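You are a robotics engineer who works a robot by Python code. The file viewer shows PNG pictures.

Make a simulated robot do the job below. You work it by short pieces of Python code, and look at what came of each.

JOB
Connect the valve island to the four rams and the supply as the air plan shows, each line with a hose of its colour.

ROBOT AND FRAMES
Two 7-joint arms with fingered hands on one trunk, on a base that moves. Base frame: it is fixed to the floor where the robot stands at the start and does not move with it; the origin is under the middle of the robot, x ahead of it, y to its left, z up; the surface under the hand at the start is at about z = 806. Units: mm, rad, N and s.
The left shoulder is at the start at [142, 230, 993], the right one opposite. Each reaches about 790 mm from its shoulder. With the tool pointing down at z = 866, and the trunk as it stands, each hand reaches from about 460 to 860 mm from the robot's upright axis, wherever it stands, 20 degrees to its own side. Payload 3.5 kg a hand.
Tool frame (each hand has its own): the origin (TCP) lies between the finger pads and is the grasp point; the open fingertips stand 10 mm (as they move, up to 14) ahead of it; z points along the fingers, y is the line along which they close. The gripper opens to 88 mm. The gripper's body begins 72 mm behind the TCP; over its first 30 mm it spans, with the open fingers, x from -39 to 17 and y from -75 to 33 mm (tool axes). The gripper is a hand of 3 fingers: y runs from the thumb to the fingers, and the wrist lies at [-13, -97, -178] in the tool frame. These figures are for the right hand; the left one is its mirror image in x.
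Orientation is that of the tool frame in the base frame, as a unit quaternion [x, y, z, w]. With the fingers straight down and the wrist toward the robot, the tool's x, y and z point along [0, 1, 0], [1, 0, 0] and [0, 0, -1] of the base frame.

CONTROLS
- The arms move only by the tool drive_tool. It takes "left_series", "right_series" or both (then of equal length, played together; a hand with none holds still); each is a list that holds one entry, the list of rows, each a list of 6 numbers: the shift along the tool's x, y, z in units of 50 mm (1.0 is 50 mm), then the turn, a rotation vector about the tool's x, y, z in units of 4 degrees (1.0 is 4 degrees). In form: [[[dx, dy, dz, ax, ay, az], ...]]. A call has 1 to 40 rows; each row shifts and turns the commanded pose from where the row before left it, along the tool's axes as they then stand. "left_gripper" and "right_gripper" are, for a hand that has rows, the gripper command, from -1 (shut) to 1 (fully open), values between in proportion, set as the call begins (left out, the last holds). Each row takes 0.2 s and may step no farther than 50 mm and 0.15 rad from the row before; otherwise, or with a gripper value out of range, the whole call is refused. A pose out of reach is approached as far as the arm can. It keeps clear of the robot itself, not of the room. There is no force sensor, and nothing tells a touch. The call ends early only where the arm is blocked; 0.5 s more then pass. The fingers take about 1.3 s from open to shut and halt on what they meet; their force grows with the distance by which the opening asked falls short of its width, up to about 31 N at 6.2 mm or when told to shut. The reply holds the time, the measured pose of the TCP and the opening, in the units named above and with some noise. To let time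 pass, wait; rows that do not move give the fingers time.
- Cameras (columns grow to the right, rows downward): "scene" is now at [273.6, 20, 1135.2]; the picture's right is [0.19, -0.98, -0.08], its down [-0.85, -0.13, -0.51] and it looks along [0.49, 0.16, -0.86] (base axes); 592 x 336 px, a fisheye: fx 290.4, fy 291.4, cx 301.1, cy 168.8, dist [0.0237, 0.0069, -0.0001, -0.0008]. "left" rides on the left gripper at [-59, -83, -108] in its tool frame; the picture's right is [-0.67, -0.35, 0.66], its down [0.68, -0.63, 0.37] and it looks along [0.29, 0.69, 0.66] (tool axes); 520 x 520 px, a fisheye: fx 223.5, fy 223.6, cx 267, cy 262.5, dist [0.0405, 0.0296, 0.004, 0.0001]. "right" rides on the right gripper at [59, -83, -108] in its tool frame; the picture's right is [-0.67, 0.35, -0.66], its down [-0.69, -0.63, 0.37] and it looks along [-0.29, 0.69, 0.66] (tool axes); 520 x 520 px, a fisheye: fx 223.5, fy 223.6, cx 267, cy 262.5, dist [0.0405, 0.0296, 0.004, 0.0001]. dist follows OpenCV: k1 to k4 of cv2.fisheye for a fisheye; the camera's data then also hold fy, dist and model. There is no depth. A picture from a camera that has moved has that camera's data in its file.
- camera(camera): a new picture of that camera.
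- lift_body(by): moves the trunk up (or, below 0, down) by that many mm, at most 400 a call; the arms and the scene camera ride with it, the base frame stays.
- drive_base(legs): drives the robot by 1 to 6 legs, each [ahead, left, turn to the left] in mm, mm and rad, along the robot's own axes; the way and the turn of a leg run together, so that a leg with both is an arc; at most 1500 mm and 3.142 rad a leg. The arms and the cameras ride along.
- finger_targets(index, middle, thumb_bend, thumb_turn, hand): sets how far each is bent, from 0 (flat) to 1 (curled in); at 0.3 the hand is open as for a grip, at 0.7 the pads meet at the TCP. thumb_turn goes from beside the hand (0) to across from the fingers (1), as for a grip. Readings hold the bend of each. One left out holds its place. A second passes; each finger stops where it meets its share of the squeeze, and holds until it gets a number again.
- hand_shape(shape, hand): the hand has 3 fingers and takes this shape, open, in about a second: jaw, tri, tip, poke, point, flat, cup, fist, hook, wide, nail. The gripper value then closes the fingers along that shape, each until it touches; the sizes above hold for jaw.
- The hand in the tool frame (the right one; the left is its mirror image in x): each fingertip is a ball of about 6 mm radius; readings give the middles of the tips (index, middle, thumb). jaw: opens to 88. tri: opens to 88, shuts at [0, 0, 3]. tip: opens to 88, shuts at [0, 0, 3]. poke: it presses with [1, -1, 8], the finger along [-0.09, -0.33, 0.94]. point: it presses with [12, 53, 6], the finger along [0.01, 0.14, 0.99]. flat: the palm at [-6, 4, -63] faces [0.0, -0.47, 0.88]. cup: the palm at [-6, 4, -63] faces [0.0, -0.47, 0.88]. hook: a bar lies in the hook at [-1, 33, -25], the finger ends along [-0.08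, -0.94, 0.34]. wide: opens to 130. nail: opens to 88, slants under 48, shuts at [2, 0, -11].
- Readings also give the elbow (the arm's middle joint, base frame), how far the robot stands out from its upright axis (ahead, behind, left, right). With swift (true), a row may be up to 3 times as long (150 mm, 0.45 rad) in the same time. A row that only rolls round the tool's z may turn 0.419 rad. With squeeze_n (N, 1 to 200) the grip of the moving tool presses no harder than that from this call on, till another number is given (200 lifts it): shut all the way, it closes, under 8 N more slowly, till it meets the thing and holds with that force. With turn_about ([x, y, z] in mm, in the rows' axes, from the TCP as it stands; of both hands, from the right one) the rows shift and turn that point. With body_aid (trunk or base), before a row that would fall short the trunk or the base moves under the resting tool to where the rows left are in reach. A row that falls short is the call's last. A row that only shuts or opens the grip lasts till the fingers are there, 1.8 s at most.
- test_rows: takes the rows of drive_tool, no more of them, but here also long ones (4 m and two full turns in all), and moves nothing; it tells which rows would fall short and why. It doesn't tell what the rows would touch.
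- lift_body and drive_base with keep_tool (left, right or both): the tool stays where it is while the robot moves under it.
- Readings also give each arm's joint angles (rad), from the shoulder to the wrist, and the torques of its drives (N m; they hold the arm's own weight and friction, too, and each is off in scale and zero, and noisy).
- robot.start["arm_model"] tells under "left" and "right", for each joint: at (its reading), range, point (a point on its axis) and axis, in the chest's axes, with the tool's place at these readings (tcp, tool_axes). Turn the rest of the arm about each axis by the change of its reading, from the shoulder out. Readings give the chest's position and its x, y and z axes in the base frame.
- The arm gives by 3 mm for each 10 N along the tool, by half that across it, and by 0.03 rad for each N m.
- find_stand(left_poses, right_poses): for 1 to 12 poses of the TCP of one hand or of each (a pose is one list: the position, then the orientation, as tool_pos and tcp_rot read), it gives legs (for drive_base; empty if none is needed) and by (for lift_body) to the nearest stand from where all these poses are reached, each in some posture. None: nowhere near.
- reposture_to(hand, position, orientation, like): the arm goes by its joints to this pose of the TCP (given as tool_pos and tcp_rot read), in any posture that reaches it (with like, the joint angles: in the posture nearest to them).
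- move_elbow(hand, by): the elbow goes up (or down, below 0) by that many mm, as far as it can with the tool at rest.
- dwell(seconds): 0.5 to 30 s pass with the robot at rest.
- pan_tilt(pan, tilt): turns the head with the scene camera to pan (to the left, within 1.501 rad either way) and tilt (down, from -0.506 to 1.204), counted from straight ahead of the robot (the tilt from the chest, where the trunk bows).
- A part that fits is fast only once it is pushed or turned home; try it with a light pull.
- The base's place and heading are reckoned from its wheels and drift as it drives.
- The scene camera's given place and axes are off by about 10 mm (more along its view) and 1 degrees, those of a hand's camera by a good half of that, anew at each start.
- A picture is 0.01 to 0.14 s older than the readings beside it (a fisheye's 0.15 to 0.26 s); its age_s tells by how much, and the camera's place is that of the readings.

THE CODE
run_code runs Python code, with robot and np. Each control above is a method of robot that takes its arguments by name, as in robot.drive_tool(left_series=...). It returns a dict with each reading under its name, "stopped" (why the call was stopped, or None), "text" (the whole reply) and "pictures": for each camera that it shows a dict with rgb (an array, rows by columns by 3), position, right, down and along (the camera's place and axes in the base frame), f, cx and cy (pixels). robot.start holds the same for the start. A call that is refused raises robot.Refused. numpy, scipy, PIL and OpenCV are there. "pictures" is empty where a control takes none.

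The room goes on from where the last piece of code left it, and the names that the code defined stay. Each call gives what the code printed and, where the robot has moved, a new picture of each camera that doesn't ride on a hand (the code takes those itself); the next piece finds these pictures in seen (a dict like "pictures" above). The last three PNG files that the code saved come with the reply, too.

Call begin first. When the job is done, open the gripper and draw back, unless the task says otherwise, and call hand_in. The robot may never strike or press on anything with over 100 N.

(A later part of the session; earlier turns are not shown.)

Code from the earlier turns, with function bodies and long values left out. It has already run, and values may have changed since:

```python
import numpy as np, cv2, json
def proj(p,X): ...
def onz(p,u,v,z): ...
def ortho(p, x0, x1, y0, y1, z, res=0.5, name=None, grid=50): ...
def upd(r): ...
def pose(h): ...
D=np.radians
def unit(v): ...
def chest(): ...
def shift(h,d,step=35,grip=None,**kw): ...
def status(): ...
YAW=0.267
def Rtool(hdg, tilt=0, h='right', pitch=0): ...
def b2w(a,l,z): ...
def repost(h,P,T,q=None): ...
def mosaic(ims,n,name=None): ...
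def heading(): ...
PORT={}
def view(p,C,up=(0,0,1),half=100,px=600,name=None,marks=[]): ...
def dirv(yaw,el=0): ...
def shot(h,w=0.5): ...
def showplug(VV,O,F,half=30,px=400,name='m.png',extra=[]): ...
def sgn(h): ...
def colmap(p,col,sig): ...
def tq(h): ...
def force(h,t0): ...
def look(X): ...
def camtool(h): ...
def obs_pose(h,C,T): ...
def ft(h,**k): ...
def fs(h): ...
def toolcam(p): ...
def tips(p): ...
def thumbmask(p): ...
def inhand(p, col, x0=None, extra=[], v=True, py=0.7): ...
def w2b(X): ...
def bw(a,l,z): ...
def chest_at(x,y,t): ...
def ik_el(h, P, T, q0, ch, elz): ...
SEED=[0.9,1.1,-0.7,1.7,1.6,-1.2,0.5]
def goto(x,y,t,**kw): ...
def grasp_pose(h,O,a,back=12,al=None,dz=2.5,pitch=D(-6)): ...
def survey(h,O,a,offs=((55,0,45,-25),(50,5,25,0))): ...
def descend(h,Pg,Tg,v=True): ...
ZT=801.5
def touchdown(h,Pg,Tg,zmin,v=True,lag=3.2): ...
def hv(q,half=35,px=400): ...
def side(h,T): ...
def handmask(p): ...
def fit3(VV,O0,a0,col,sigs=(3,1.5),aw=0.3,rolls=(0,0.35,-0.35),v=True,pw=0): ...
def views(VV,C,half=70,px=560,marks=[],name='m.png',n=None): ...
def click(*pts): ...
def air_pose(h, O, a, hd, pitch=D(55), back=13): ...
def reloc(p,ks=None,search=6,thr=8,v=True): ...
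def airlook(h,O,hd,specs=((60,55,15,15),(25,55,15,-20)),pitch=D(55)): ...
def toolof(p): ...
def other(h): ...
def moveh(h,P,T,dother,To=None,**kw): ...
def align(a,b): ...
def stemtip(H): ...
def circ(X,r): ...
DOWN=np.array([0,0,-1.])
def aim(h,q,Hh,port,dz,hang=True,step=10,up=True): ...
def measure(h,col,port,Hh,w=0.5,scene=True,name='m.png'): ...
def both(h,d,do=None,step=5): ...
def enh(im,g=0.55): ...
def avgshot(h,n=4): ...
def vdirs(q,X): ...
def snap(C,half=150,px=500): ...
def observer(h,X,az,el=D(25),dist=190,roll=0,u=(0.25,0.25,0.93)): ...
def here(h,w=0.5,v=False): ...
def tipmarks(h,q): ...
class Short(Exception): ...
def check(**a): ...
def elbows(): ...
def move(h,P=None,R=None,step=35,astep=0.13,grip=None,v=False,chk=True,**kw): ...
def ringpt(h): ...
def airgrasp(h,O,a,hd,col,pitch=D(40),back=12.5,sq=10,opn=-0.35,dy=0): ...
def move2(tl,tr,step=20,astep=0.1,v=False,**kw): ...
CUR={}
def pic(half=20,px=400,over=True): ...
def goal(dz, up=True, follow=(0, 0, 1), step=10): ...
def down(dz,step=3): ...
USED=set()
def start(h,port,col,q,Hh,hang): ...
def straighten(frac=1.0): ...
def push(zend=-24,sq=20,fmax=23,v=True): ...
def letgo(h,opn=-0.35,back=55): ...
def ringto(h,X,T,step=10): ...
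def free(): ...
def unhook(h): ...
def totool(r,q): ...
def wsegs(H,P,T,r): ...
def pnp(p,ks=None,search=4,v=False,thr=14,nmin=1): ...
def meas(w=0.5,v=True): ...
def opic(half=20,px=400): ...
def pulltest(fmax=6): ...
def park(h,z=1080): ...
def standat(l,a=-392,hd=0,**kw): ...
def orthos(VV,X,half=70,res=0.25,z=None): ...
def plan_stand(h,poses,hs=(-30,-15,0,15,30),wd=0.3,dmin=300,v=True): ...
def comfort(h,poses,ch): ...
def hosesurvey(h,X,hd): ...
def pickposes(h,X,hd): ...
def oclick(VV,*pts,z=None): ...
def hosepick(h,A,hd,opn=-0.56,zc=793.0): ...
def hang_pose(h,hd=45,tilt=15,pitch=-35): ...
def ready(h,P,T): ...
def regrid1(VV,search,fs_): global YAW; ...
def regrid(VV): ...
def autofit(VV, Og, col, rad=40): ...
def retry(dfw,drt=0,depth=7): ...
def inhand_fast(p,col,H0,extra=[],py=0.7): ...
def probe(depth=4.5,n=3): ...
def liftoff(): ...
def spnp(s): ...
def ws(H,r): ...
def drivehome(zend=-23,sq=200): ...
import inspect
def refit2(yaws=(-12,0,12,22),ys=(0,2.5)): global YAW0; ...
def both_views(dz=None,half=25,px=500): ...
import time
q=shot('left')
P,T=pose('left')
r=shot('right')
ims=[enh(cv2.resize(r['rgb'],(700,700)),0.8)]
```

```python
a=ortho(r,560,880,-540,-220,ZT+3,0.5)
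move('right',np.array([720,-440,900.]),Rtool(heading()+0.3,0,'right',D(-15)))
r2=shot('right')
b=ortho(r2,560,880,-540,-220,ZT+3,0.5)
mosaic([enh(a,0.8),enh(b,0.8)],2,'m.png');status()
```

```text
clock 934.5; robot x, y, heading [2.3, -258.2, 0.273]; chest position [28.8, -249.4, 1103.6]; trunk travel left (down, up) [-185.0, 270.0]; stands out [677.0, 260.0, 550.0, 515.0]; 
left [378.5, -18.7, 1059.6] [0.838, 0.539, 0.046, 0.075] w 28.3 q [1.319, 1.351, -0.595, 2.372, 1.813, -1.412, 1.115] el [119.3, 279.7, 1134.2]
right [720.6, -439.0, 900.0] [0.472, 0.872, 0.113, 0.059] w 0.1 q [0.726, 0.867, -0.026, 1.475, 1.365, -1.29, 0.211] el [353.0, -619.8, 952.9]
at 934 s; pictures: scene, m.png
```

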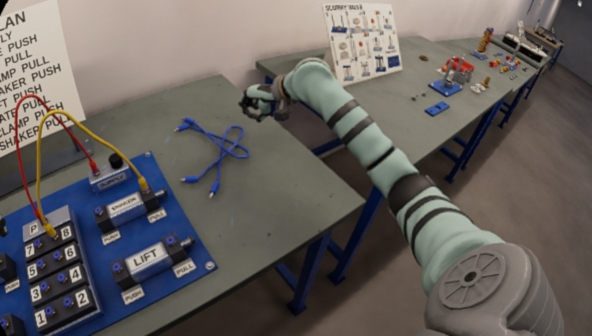

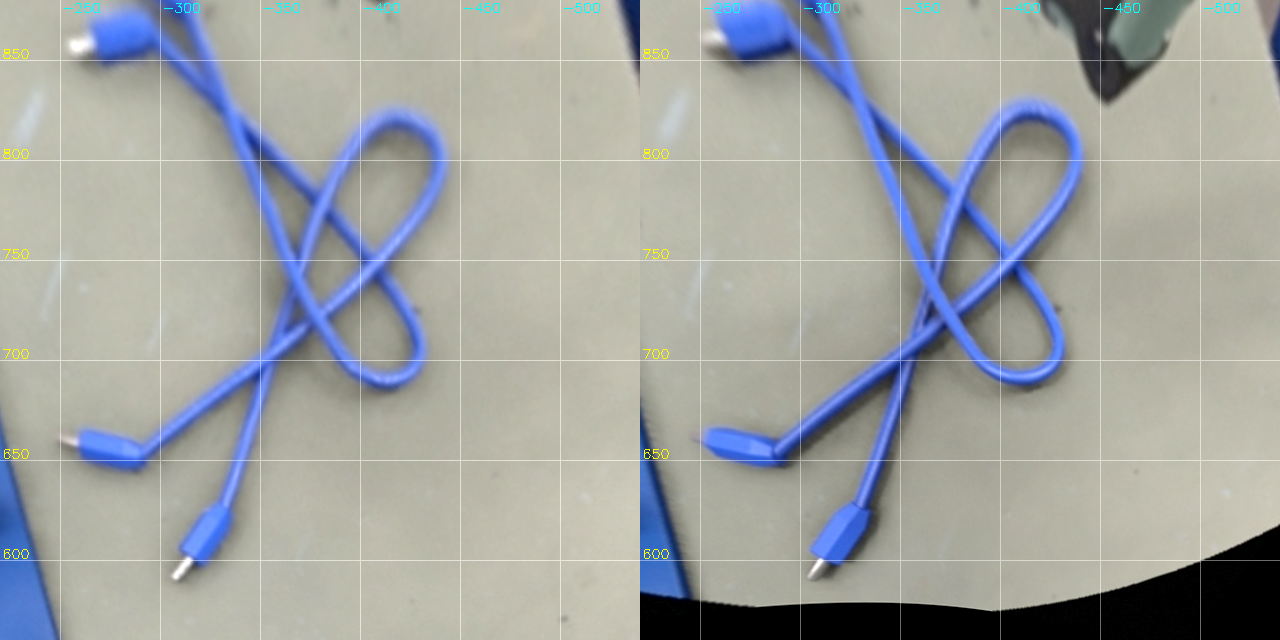

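```python
A=np.array([823,-416,ZT+3]);hd=D(-22)
move('right',np.array([640,-420,1020.]),Rtool(heading()+0.0,0,'right',D(-10)))
st=plan_stand('right',pickposes('right',A,hd));print(st)
```

```text
0.09 0.01 [-401.  -261.5] hd 15 [[0.9, 1.1, -0.7, 1.3, 1.1, -1.6, 1.8], [1.2, 1.2, -1.1, 1.3, 1.1, -1.4, 1.8]]
0.12 0.01 [-401.  -361.5] hd 15 [[1.0, 0.9, -0.8, 1.3, 1.1, -1.8, 2.0], [1.3, 1.0, -1.2, 1.3, 1.2, -1.6, 2.0]]
(np.float64(70.24926502779527), np.float64(-331.9976728744333), np.float64(0.5318109391484146))
at 936 s; pictures: scene
```

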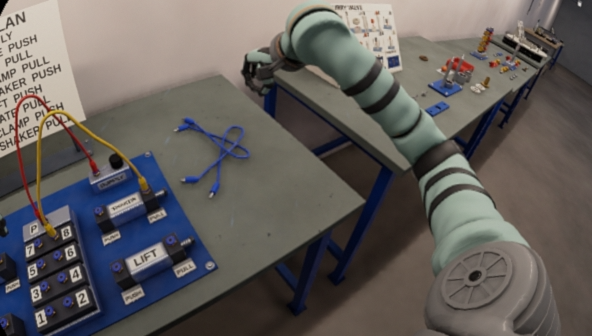

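```python
goto(*st)
look(A)
ready('right',np.array([A[0],A[1],ZT+150]),Rtool(hd,0,'right',D(-10)))
VV=hosesurvey('right',A,hd)
orthos(VV,A+[-20,0,0]);status()
```

```text
base [66.4, -332.2, 0.519] want [70.25, -332.0, 0.53]
clock 944.3; robot x, y, heading [66.2, -332.2, 0.519]; chest position [94.0, -315.1, 1106.4]; trunk travel left (down, up) [-185.0, 270.0]; stands out [659.0, 257.0, 550.0, 555.0]; 
left [376.0, -3.3, 1059.9] [0.764, 0.639, 0.055, 0.068] w 28.3 q [1.318, 1.353, -0.595, 2.372, 1.813, -1.41, 1.114] el [47.9, 219.9, 1135.4]
right [860.9, -431.2, 857.3] [0.786, 0.557, 0.259, -0.075] w 0.1 q [0.557, 1.044, -0.197, 1.501, 0.761, -1.094, 1.709] el [480.6, -650.0, 965.5]
at 944 s; pictures: scene, m.png
```

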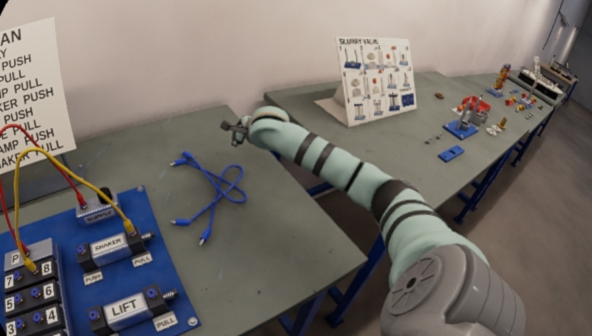

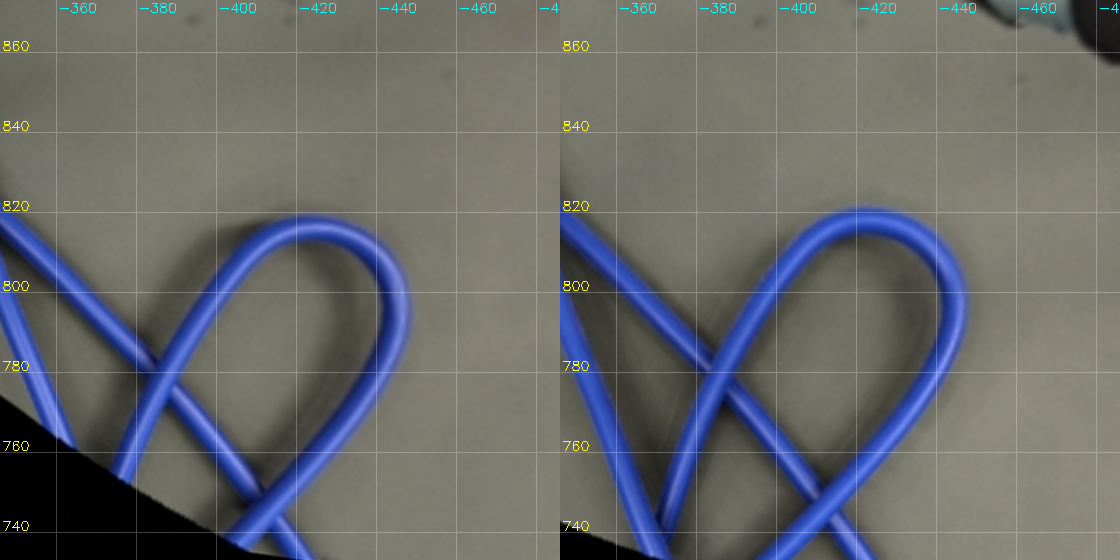

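```python
A=oclick(VV,(813.5,-434),(815.5,-433))
hd=D(-28)
ims=hosepick('right',A,hd);mosaic(ims,3,'m.png');status()
```

```text
oclick [ 813.3 -431.2  809.7] [0.5 0.4]
down [  0.9  -1.5 794.8] F [-0.6  1.  -4.8]
right w 11.6 [0.74, 0.93, 0.5, 1.0] [[2.5, 8.5, -11.2], [-6.9, -3.0, -39.8], [1.5, -11.2, -12.2]]
right w 0.0 [0.75, 0.97, 0.5, 1.0] [[2.9, 4.3, -10.1], [-7.1, -3.0, -44.8], [1.0, -9.1, -11.1]]
clock 951.7; robot x, y, heading [66.2, -332.2, 0.519]; chest position [93.0, -315.3, 1105.7]; trunk travel left (down, up) [-185.0, 270.0]; stands out [629.0, 257.0, 550.0, 526.0]; 
left [376.2, -4.0, 1060.2] [0.764, 0.639, 0.055, 0.068] w 28.3 q [1.314, 1.351, -0.597, 2.372, 1.808, -1.408, 1.112] el [50.0, 219.0, 1136.0]
right [811.2, -433.3, 825.4] [0.857, 0.515, 0.001, 0.001] w 0.0 q [0.784, 0.951, -0.363, 1.426, 1.035, -1.901, 1.888] el [509.4, -594.0, 972.2]
at 952 s; pictures: scene, m.png
```

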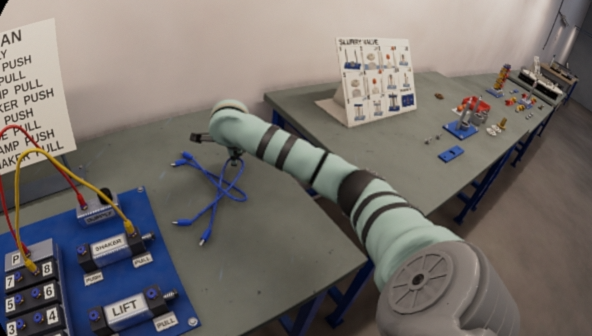

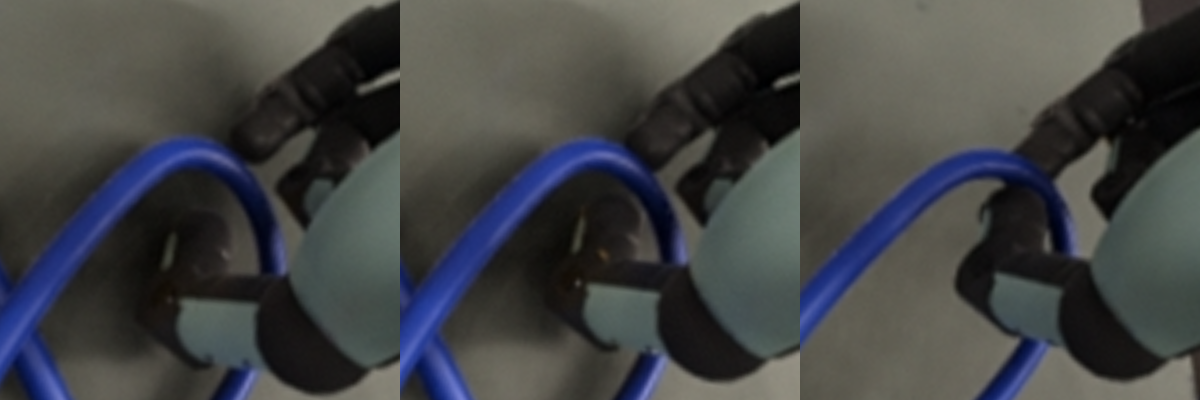

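```python
ims=[]
def sv(C,half=170,px=400):
    s=shot('scene');return enh(view(s,C,half=half,px=px),0.8)
P,T=pose('right')
move('right',P+[5,-3,80],T,step=12);ims.append(sv([760,-380,860]))
move('right',P+[0,0,160],T,step=12);ims.append(sv([760,-380,880]))
mosaic(ims,2,'m.png');status()
```

```text
clock 956.4; robot x, y, heading [66.2, -332.2, 0.519]; chest position [93.1, -314.9, 1105.2]; trunk travel left (down, up) [-185.0, 270.0]; stands out [628.0, 257.0, 550.0, 532.0]; 
left [376.2, -4.0, 1060.2] [0.764, 0.639, 0.055, 0.068] w 28.3 q [1.319, 1.353, -0.595, 2.372, 1.813, -1.41, 1.114] el [50.4, 216.4, 1132.8]
right [811.4, -433.2, 985.2] [0.857, 0.515, 0.001, 0.001] w 0.0 q [1.025, 1.058, -0.264, 1.491, 1.431, -2.384, 2.03] el [540.6, -587.6, 1040.1]
at 956 s; pictures: scene, m.png
```

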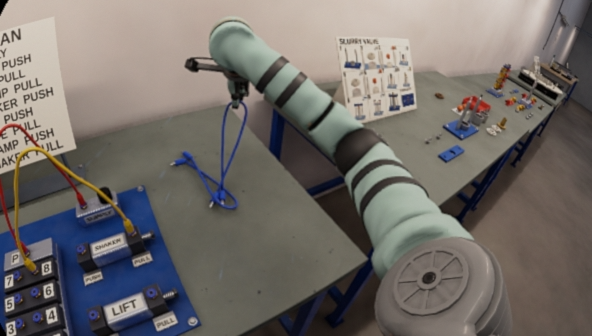

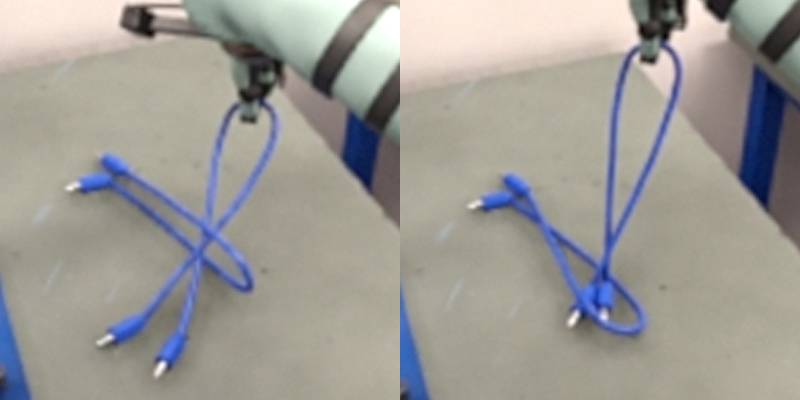

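```python
ims=[]
T2=Rtool(D(0),D(8),'right',D(-15))
ringto('right',[790,-420,1050],T2,step=10);ims.append(sv([740,-380,880]))
ringto('right',[760,-405,1100],T2,step=10);ims.append(sv([740,-380,900]))
mosaic(ims,2,'m.png');status()
```

```text
clock 961.2; robot x, y, heading [66.2, -332.2, 0.519]; chest position [93.0, -315.2, 1105.2]; trunk travel left (down, up) [-185.0, 270.0]; stands out [603.0, 257.0, 550.0, 574.0]; 
left [376.2, -4.1, 1060.2] [0.764, 0.639, 0.055, 0.068] w 28.3 q [1.319, 1.353, -0.595, 2.372, 1.813, -1.41, 1.114] el [50.4, 216.4, 1132.8]
right [767.6, -404.2, 1085.3] [0.693, 0.706, 0.14, 0.042] w 0.0 q [0.883, 1.248, -0.04, 1.876, 1.438, -1.991, 1.6] el [514.1, -642.6, 1058.2]
at 961 s; pictures: scene, m.png
```

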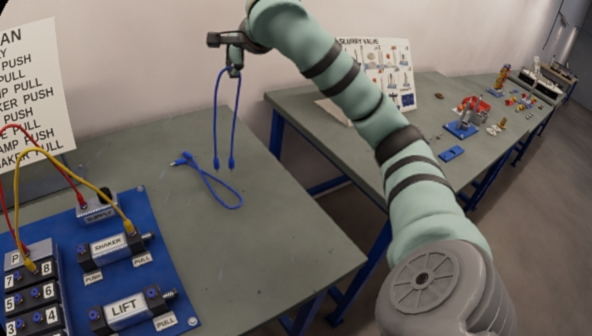

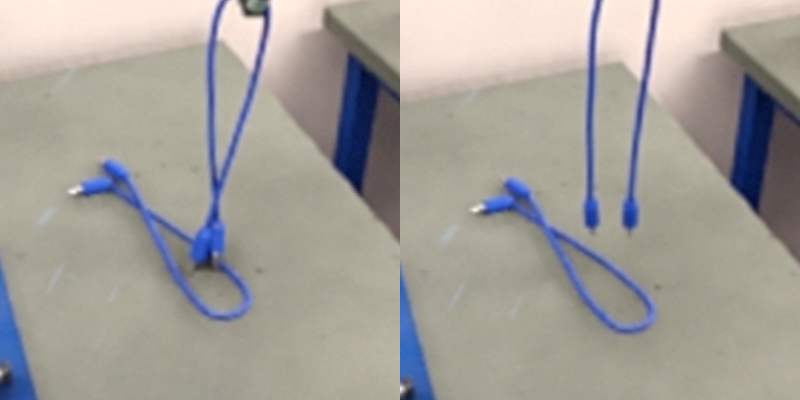

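```python
def ipose(h,port,c,pitch=48,dz=0):
    hd=YAW+D(c-240 if h=='left' else c-120)
    return air_pose(h,PORT[port]+[0,0,dz],DOWN,hd,pitch=D(pitch),back=12)
def stands(items,As=(-400,-440,-480),Ls=range(-300,401,100),hs=(-30,-15,0,15,30),n=6):
    C=[]
    for a in As:
        for l in Ls:
            for hd in hs:
                if a>-390-abs(hd)*0.6:continue
                b=bw(a,l,0);ch=chest_at(b[0],b[1],YAW+D(hd));cs=[]
                for h,poses in items:
                    c,Q=comfort(h,poses,ch);cs.append(c)
                    if c>50:break
                if max(cs)<50:C.append((sum(cs)+0.003*abs(hd),a,l,hd,np.round(cs,2).tolist()))
    C.sort(key=lambda c:c[0])
    for c in C[:n]:print(c)
    return C
def hpose(h,a,l,z,**kw):
    T=hang_pose(h,**kw);return bw(a,l,z)-T@[2*sgn(h),-3,-17],T
t=time.time()
C=stands([('left',[ipose('left','CS',175),ipose('left','CS',175,dz=80)]),('left',[ipose('left','7',122)]),('right',[hpose('right',35,85,1190),hpose('right',80,80,1105)])])
print(time.time()-t)
```

```text
(np.float64(0.1967093840000752), -400, 300, -15, [0.06, 0.04, 0.05])
(np.float64(0.3802332929074433), -480, 200, -15, [0.3, 0.03, 0.0])
(np.float64(0.4374848943823867), -440, 300, -15, [0.01, 0.31, 0.08])
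(np.float64(0.5636130966303233), -440, 200, -15, [0.51, 0.0, 0.0])
(np.float64(0.6228293594102922), -480, 100, 0, [0.34, 0.25, 0.03])
(np.float64(0.6271918215928587), -440, 300, -30, [0.39, 0.0, 0.15])
7.610631704330444
at 961 s; pictures: none, as the robot has not moved
```

```python
T=Rtool(heading()+D(35),D(15),'right',D(-35))
ringto('right',b2w(520,-170,1200),T,step=15)
move('left',b2w(430,230,1000),Rtool(heading()-0.6,0,'left',D(-20)))
upd(robot.pan_tilt(pan=0.9,tilt=0.7));s1=shot('scene')
upd(robot.pan_tilt(pan=1.5,tilt=0.7));s2=shot('scene')
mosaic([enh(cv2.resize(s['rgb'],None,fx=1.5,fy=1.5),0.8) for s in (s1,s2)],1,'m.png');status()
```

```text
clock 972.2; robot x, y, heading [66.2, -332.2, 0.519]; chest position [93.3, -314.8, 1105.1]; trunk travel left (down, up) [-185.0, 270.0]; stands out [551.0, 257.0, 590.0, 495.0]; 
left [325.8, 81.3, 998.6] [0.726, 0.666, 0.118, 0.128] w 28.3 q [0.4, 2.011, -0.229, 2.459, 1.196, -0.379, 0.948] el [-93.2, 169.5, 1222.8]
right [604.2, -207.8, 1186.4] [0.167, 0.931, 0.319, -0.053] w 0.0 q [1.098, 0.866, 0.086, 1.972, 1.822, -1.606, 0.796] el [547.6, -539.6, 1024.1]
at 972 s; pictures: scene, m.png
```

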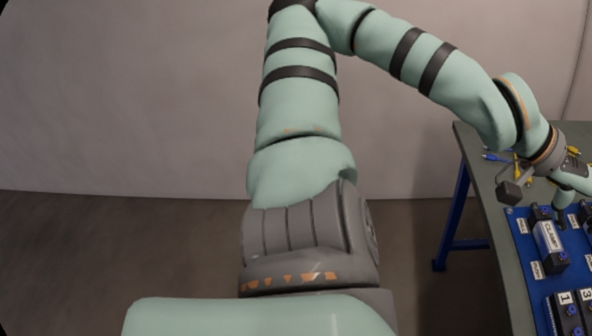

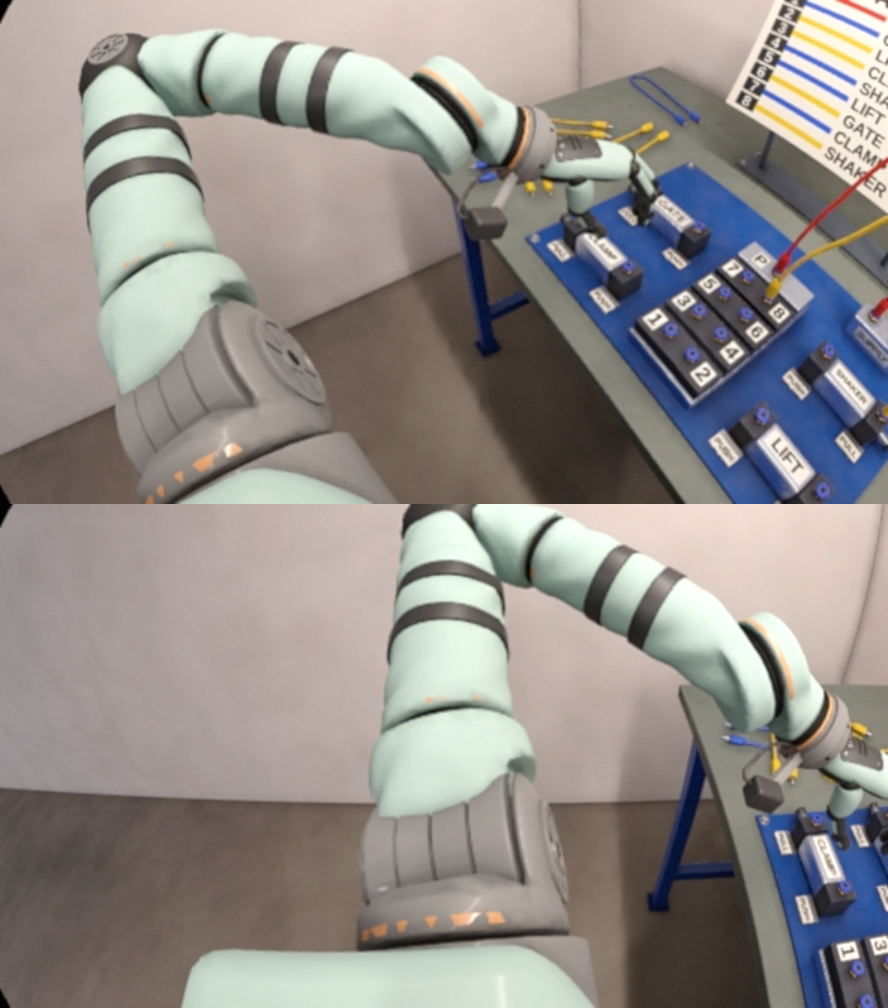

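```python
for uv in ((200,197),(420,199),(20,190),(100,195)):
    X=onz(s2,*uv,0);print(X,w2b(X))
X=onz(s2,453,121,ZT);print('table corner',w2b(X))
X=onz(s2,439,268,0);print('leg',w2b(X))
```

```text
[-1395.3   632.      0. ] [-1556.3  1058.5     0. ]
[ 45.7 991.8   0. ] [ -71.6 1020.9    0. ]
[-4663.7  -241.3     0. ] [-4939.2  1088.6     0. ]
[-2554.5   309.6     0. ] [-2759.5  1057.      0. ]
table corner [-81.9 618.4   0. ]
leg [-19.4 562.3   0. ]
at 972 s; pictures: none, as the robot has not moved
```

```python
def nat(h,P,T,el=1050):
    q,err=ik_el(h,np.array(P,float),T,np.array(SEED),chest(),el);print('nat err %.4f'%err,np.round(q,2));repost(h,P,T,q)
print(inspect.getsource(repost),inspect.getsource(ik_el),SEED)
nat('left',b2w(470,260,1080),Rtool(heading()-0.8,D(20),'left',D(-10)))
status()
print(w2b(ringpt('right')))
```

```text
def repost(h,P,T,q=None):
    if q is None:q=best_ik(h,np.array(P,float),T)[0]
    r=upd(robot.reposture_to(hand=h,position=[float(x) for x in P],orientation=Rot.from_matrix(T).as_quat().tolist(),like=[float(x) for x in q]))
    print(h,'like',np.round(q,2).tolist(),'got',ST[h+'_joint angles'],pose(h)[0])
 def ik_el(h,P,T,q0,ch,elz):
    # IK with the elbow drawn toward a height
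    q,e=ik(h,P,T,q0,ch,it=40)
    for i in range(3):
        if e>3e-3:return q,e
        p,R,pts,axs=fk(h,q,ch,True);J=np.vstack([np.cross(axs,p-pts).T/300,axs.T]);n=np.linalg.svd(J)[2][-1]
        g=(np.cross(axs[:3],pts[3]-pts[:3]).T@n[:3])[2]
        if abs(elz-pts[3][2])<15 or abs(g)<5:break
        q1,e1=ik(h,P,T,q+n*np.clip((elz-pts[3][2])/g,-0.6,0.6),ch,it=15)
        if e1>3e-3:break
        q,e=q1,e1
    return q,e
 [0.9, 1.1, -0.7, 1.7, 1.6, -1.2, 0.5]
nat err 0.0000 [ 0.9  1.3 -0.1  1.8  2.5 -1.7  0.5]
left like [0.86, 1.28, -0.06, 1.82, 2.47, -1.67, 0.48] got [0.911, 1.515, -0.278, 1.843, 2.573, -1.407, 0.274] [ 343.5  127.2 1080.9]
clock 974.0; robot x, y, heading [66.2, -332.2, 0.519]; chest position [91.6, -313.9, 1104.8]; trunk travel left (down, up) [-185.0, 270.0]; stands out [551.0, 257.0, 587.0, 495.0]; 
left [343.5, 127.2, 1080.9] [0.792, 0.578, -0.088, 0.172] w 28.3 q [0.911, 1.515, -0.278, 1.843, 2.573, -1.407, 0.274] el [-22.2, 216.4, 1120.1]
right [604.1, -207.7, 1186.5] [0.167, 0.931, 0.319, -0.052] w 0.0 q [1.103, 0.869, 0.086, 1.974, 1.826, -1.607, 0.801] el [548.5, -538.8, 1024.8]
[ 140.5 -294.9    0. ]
at 974 s; pictures: scene
```

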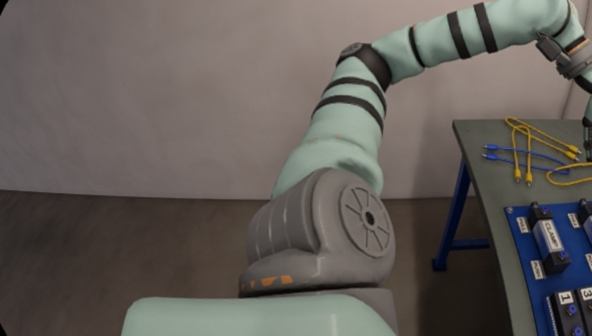

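```python
look(bw(140,-200,950));ims=[sv(bw(150,-250,1000),220)]
standat(-262,a=-530,hd=0)
ims.append(sv(bw(100,-250,1000),250))
print(w2b(ringpt('right')))
standat(250,a=-500,hd=-10)
look(bw(60,50,950))
ims.append(sv(bw(60,50,1000),300))
mosaic(ims,3,'m.png');status();print(w2b(ringpt('right')),w2b(pose('left')[0]))
```

```text
base [-54.3, -368.7, 0.282] want [-53.94, -366.9, 0.27]
[  -7.9 -426.7    0. ]
base [-159.7, 138.6, 0.095] want [-161.6, 134.55, 0.1]
clock 984.2; robot x, y, heading [-159.6, 138.4, 0.095]; chest position [-128.2, 140.4, 1104.6]; trunk travel left (down, up) [-184.0, 271.0]; stands out [551.0, 262.0, 587.0, 495.0]; 
left [281.8, 437.6, 1080.3] [0.896, 0.4, -0.122, 0.149] w 28.3 q [0.913, 1.515, -0.279, 1.841, 2.571, -1.407, 0.276] el [-13.0, 670.3, 1118.4]
right [380.0, 24.7, 1186.0] [0.36, 0.876, 0.322, 0.016] w 0.0 q [1.103, 0.869, 0.086, 1.974, 1.826, -1.607, 0.801] el [194.2, -252.7, 1024.6]
[-17.4  -7.6   0. ] [  8.2 423.8   0. ]
at 984 s; pictures: scene, m.png
```

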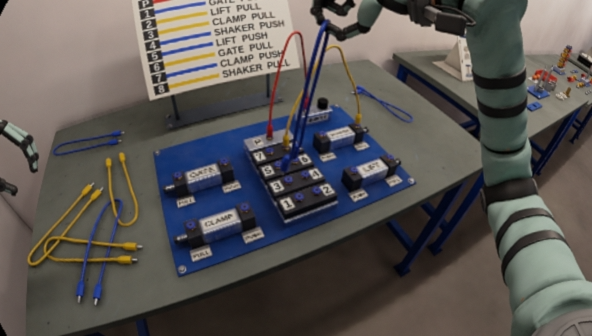

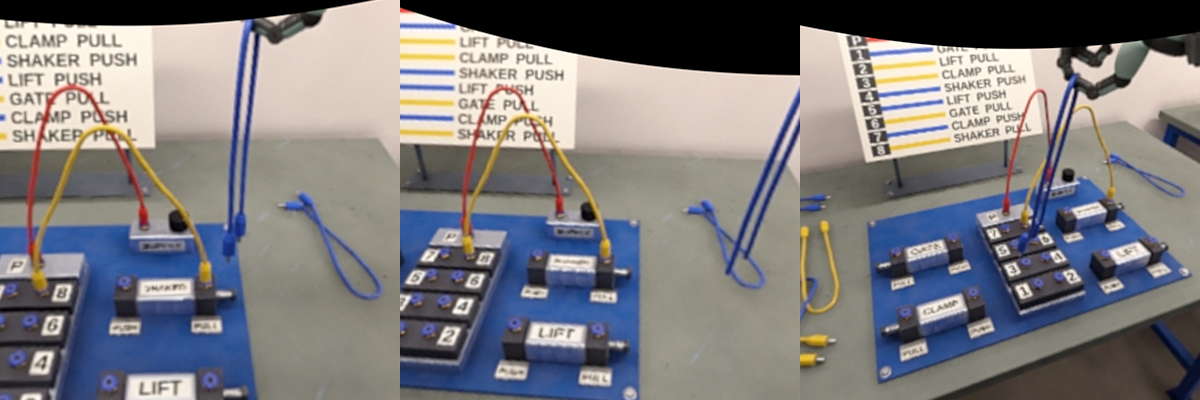

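```python
standat(250,a=-455,hd=-15)
ringto('right',bw(35,85,1185),hang_pose('right',45),step=15)
hd=YAW+D(-65);Og=bw(20,100,941)
P,T=air_pose('left',Og,DOWN,hd,D(48));ready('left',P+70*side('left',T)+60*unit(T[:,1]*[1,1,0])*0+[0,0,40],T)
VV=airlook('left',Og,hd,pitch=D(48))
regrid(VV);VV=[pnp(q) for q in VV]
ims=views(VV,Og,half=60,px=600,name=None);mosaic([enh(i,0.7) for i in ims],2,'m.png');status()
```

```text
base [-120.3, 145.5, 0.014] want [-118.23, 146.55, 0.01]
regrid [-0.7  6.3  0.9] 16 res 0.55
regrid [0.2 0.2 0.7] 12 res 0.27
clock 997.5; robot x, y, heading [-120.6, 145.5, 0.014]; chest position [-86.5, 144.4, 1105.4]; trunk travel left (down, up) [-184.0, 271.0]; stands out [549.0, 250.0, 320.0, 394.0]; 
left [372.5, 68.5, 971.9] [0.919, 0.167, 0.352, -0.061] w 28.3 q [1.726, 0.532, -1.297, 1.995, 1.129, -1.609, 0.944] el [269.1, 405.3, 1122.7]
right [402.6, 127.9, 1172.3] [0.205, 0.923, 0.324, -0.043] w 0.0 q [1.274, 0.559, -0.117, 1.77, 1.909, -1.562, 0.529] el [247.1, -175.6, 1017.9]
at 997 s; pictures: scene, m.png
```

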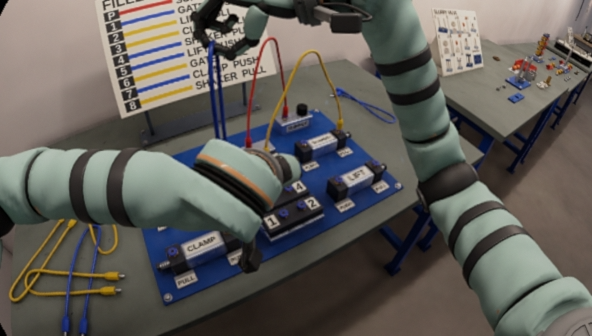

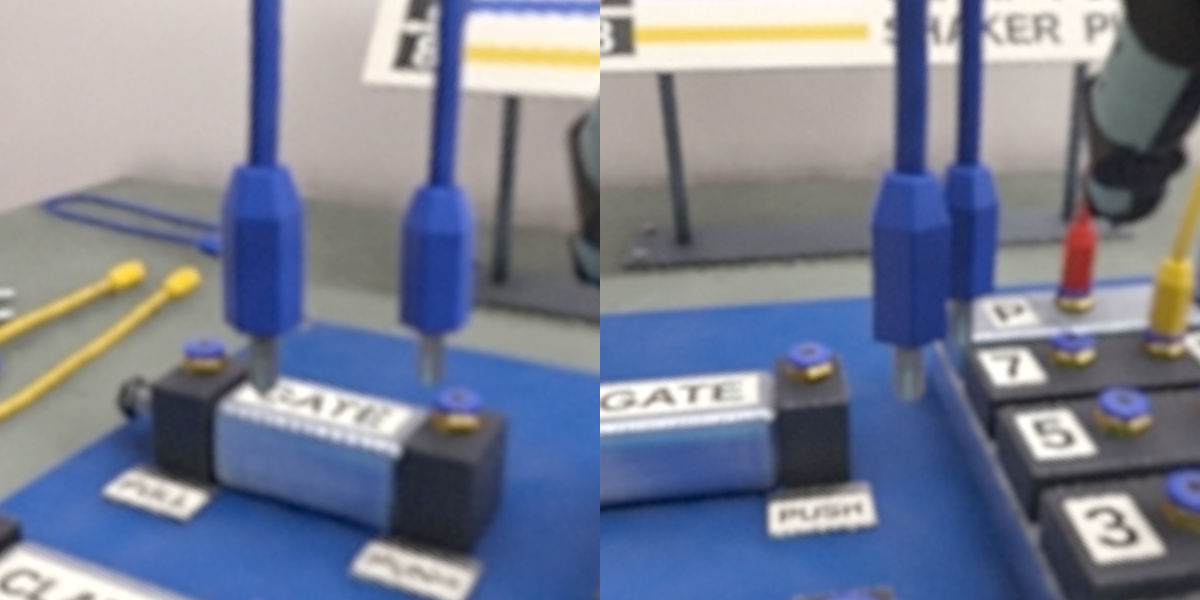

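```python
O=click((264,327),(910,338));O2=click((434,327),(966,295));print(w2b(O),w2b(O2))
ims=[]
for q in VV:
    for col in('b','bb'):
        m=colmap(q,col,0.6);k=dict(q);k['rgb']=np.repeat((m*330).clip(0,255).astype(np.uint8),3,2);ims.append(view(k,O,half=45,px=400))
mosaic(ims,4,'m.png')
for nm_,X in (('plug',O+[0,0,10]),('board',bw(100,70,812))):
    for q in VV:
        u,v=proj(q,X).astype(int);print(nm_,q['rgb'][v-2:v+3,u-2:u+3].reshape(-1,3).mean(0))
```

```text
click [366.4 125.4 939.4] [0.3 0.4]
click [407.8 115.7 930.6] [0.2 0.2]
[ 5.5 94.3  0. ] [42.7 73.6  0. ]
plug [15.4 30.  94.1]
plug [15.9 28.4 84.5]
board [ 32.1  57.8 120.2]
board [ 32.9  59.4 124.6]
at 997 s; pictures: m.png
```

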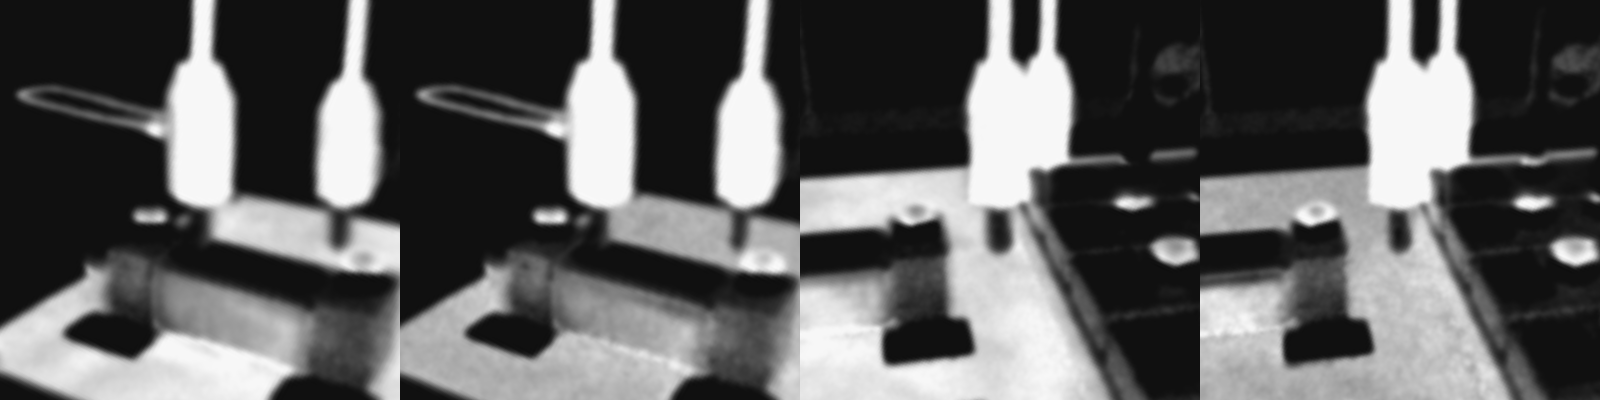

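```python
O,F=fit3(VV,O,DOWN,'bb',sigs=(1.5,),aw=1.0)
ims=showplug(VV,O,F,name=None)
q,Hh,im2=airgrasp('left',O,F[0],YAW+D(-68),'bb',pitch=D(45),back=13.5)
mosaic([enh(i,0.7) for i in ims+im2],4,'m.png');status()
```

```text
fit3 [366.6 125.6 941. ] a [0.01, 0.01, -1.0] score 27.3
grasp err [0.8 0.1 0.1] n 4
left w 7.7 [0.66, 0.68, 0.66, 1.0] [[-7.1, 10.3, 3.1], [7.4, 7.8, 3.3], [-0.1, -11.3, 2.9]]
inhand along 10.9 up 0.9 y -0.1 pitch 54.6 yaw -1.3 roll 22 score 20.9 tip [-18.5  -0.4  22.3] w 7.3
clock 1003.4; robot x, y, heading [-120.6, 145.5, 0.014]; chest position [-86.5, 144.3, 1105.4]; trunk travel left (down, up) [-184.0, 271.0]; stands out [549.0, 250.0, 321.0, 394.0]; 
left [366.2, 124.6, 956.7] [0.871, 0.299, 0.369, -0.128] w 7.3 q [1.758, 0.541, -1.4, 2.084, 1.262, -2.012, 1.398] el [270.1, 407.5, 1131.2]
right [402.6, 127.8, 1172.3] [0.205, 0.923, 0.324, -0.043] w 0.0 q [1.272, 0.559, -0.117, 1.77, 1.909, -1.56, 0.527] el [247.1, -175.6, 1017.9]
at 1003 s; pictures: scene, m.png
```

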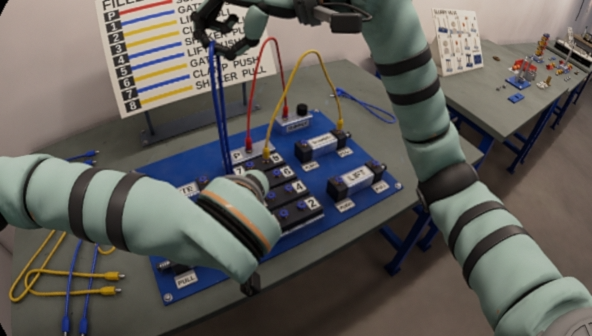

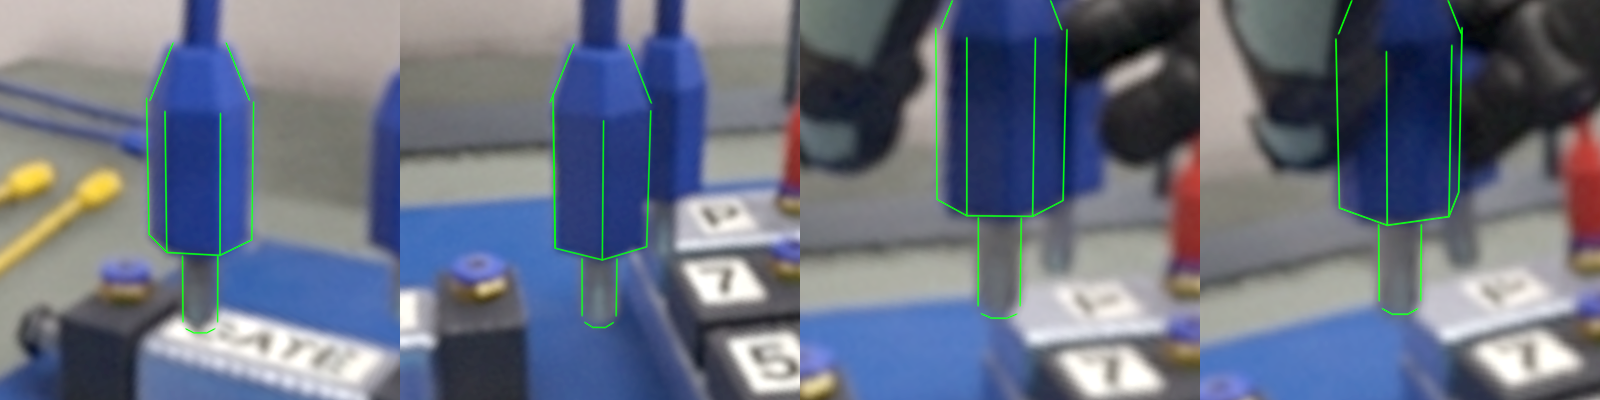

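```python
YAW0=D(-2.5)
start('left','CS','bb',q,Hh,'right')
meas(0.0)
goal(22,follow=(1,1,1),step=15);meas();ims=[pic(35),pic()]
CUR['far']=False
goal(4);meas();ims+=[pic(),pic(over=False)]
mosaic(ims,4,'m.png');print(w2b(ringpt('right')),ringpt('right'))
```

```text
t1003 n4 along 11.1 up 0.8 pitch 53 yaw -2 sc 21 | lean fw 7 rt -7 | tip fw -11.4 rt 12.7 z 68.5
t1006 n3 along 11.4 up 1.5 pitch 59 yaw -2 sc 21 | lean fw 4 rt -4 | tip fw 1.2 rt -1.5 z 21.1
t1008 n2 along 11.2 up 2.2 pitch 62 yaw -2 sc 19 | lean fw 2 rt -2 | tip fw 0.2 rt -0.5 z 4.4
[47.  88.3  0. ] [ 408.   131.  1119.3]
at 1007 s; pictures: scene, m.png
```

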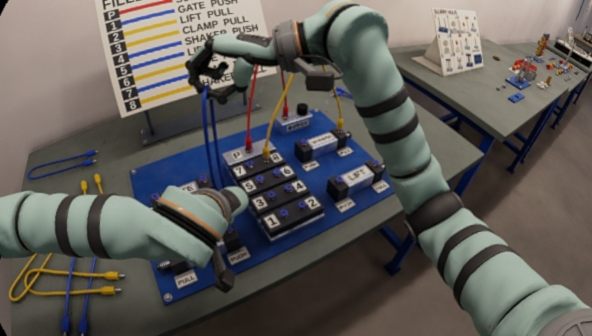

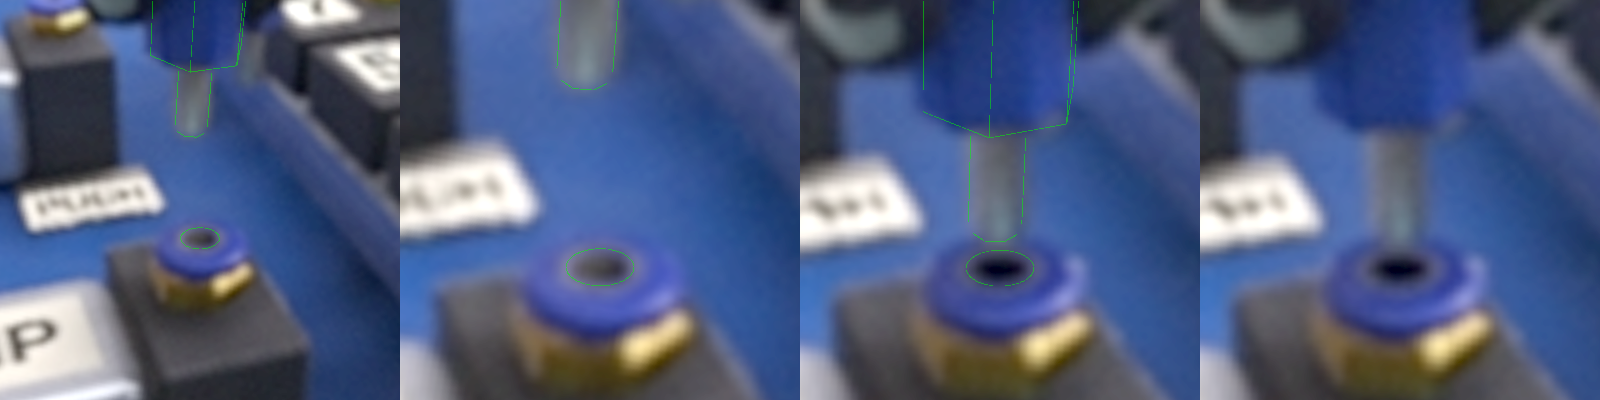

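```python
ims=probe()[1:]
if CUR['hz']<-3.2:
    ims+=drivehome(zend=-23,sq=22)
mosaic(ims,4,'m.png')
```

```text
t1009 n3 along 10.1 up 1.7 pitch 66 yaw -2 sc 18 | lean fw 5 rt -5 | tip fw 2.3 rt -0.2 z -2.7
probe: hand z -4.8 F [-0.2 -1.6 -4.2]
home: z -13.4 F [  0.4  -6.8 -29.6]
t1013 n2 along 6.5 up 3.0 pitch 67 yaw -2 sc 16 | lean fw 6 rt -5 | tip fw 1.0 rt 1.8 z -7.3
left w 5.6 [0.66, 0.72, 0.66, 1.0] [[-9.6, 10.1, 3.3], [7.1, 1.6, 0.0], [1.3, -6.8, 1.6]]
at 1013 s; pictures: scene, m.png
```

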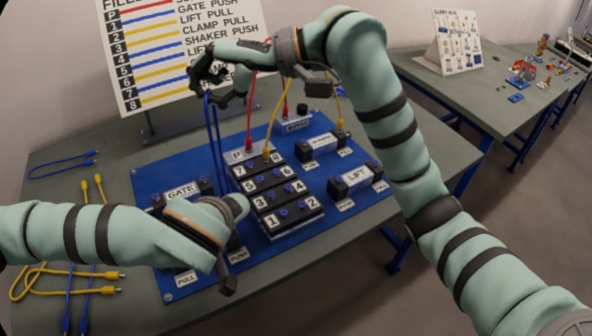

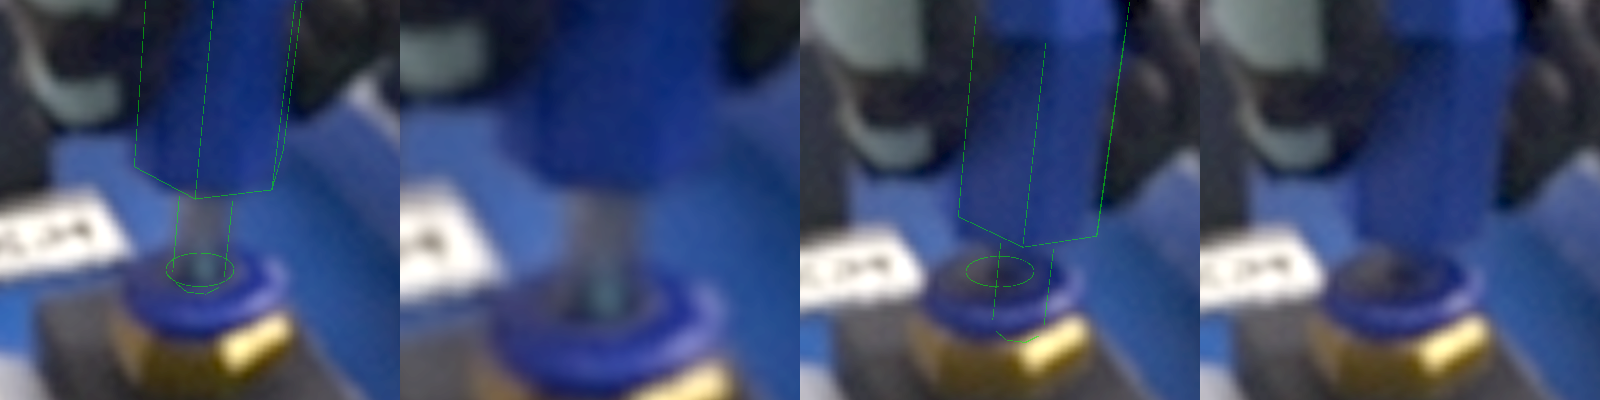

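```python
q=avgshot('left') if False else CUR['q']
r=shot('right',0);s=shot('scene',0)
X=PORT['CS']
ims=[enh(view(q,X+[0,0,8],half=22,px=600),0.55),enh(view(r,X+[0,0,8],half=45,px=600),0.6)]
mosaic(ims,2,'m.png');print(force('left',CUR['t0']),pose('left')[0][2]-CUR['z0'])
```

```text
[ -0.3  -2.5 -13.5] -12.302325022777723
at 1013 s; pictures: m.png
```

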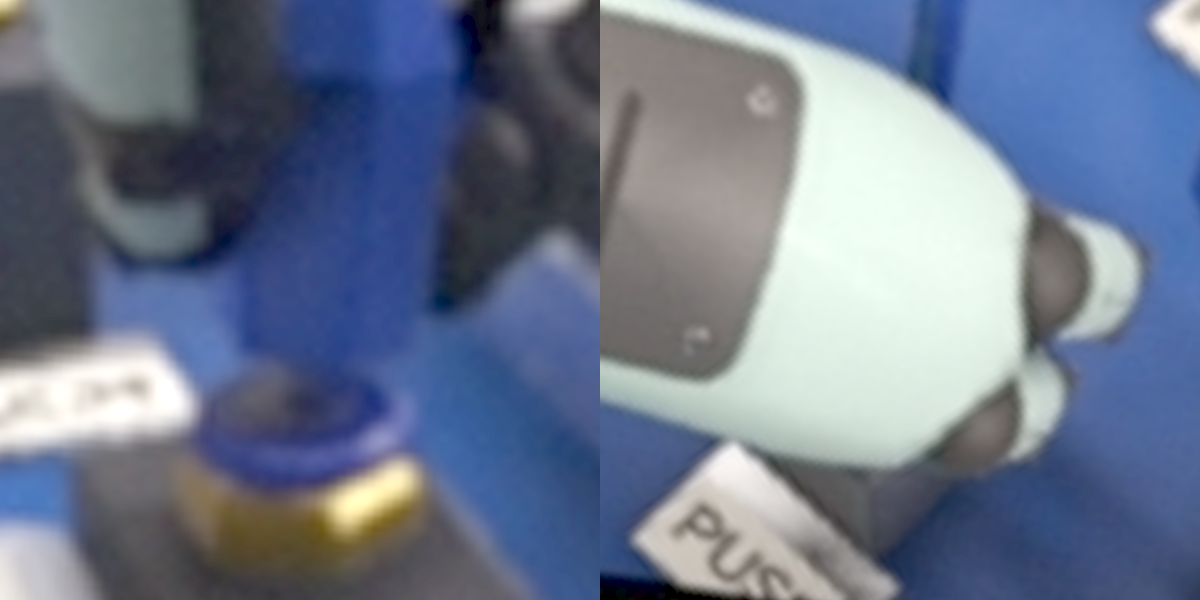

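```python
ims=[]
for i in range(3):
    shift('left',[0,0,4.5]);q=pnp(shot('left'));print('z %.1f'%(pose('left')[0][2]-CUR['z0']),force('left',CUR['t0']))
    ims.append(enh(view(q,X+[0,0,10],half=22,px=500),0.55))
fs('left')
mosaic(ims,3,'m.png')
```

```text
z -11.4 [ 0.1 -0.3 -2.3]
z -9.7 [1.6 1.2 8.6]
z -3.4 [ 0.4 -0.8 -0.6]
left w 3.0 [0.63, 0.72, 0.68, 1.0] [[-9.6, 10.3, 4.4], [8.0, 2.3, 1.6], [3.0, -5.5, 1.1]]
at 1016 s; pictures: scene, m.png
```

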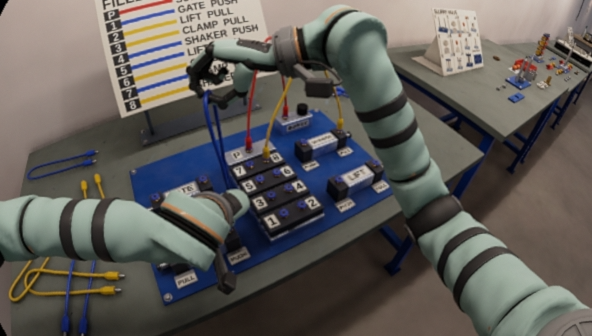

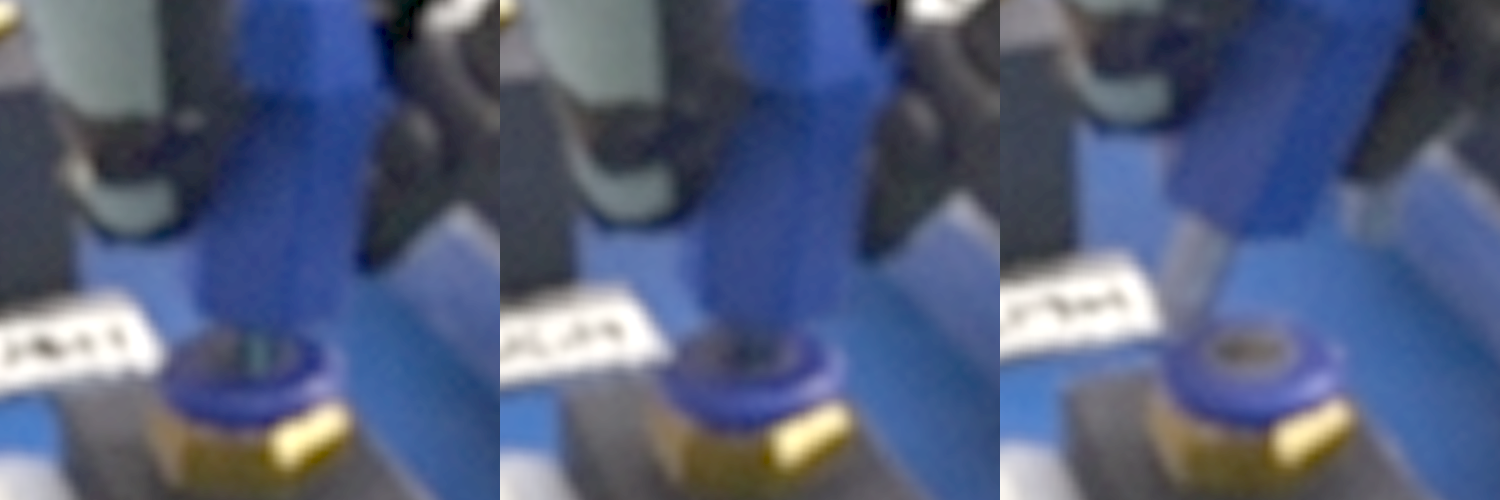

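```python
P,T=pose('left');moveh('left',P+[0,0,60],T,[0,0,60],step=15)
letgo('left',back=60)
ringto('right',bw(45,88,1180),pose('right')[1])
Og=bw(18,97,936);hd=YAW+D(-65)
VV=airlook('left',Og,hd,pitch=D(48));VV=[pnp(q) for q in VV]
O,F=autofit(VV,Og,'bb',20)
ims=showplug(VV,O,F,half=50,name=None);mosaic([enh(i,0.7) for i in ims],2,'m.png');print(w2b(O))
```

```text
coarse [377.6 139.5 936. ] 2.20
fit3 [378.4 140.8 934.9] a [-0.02, 0.02, -1.0] score 30.4
[ 21.3 105.8   0. ]
at 1030 s; pictures: scene, m.png
```

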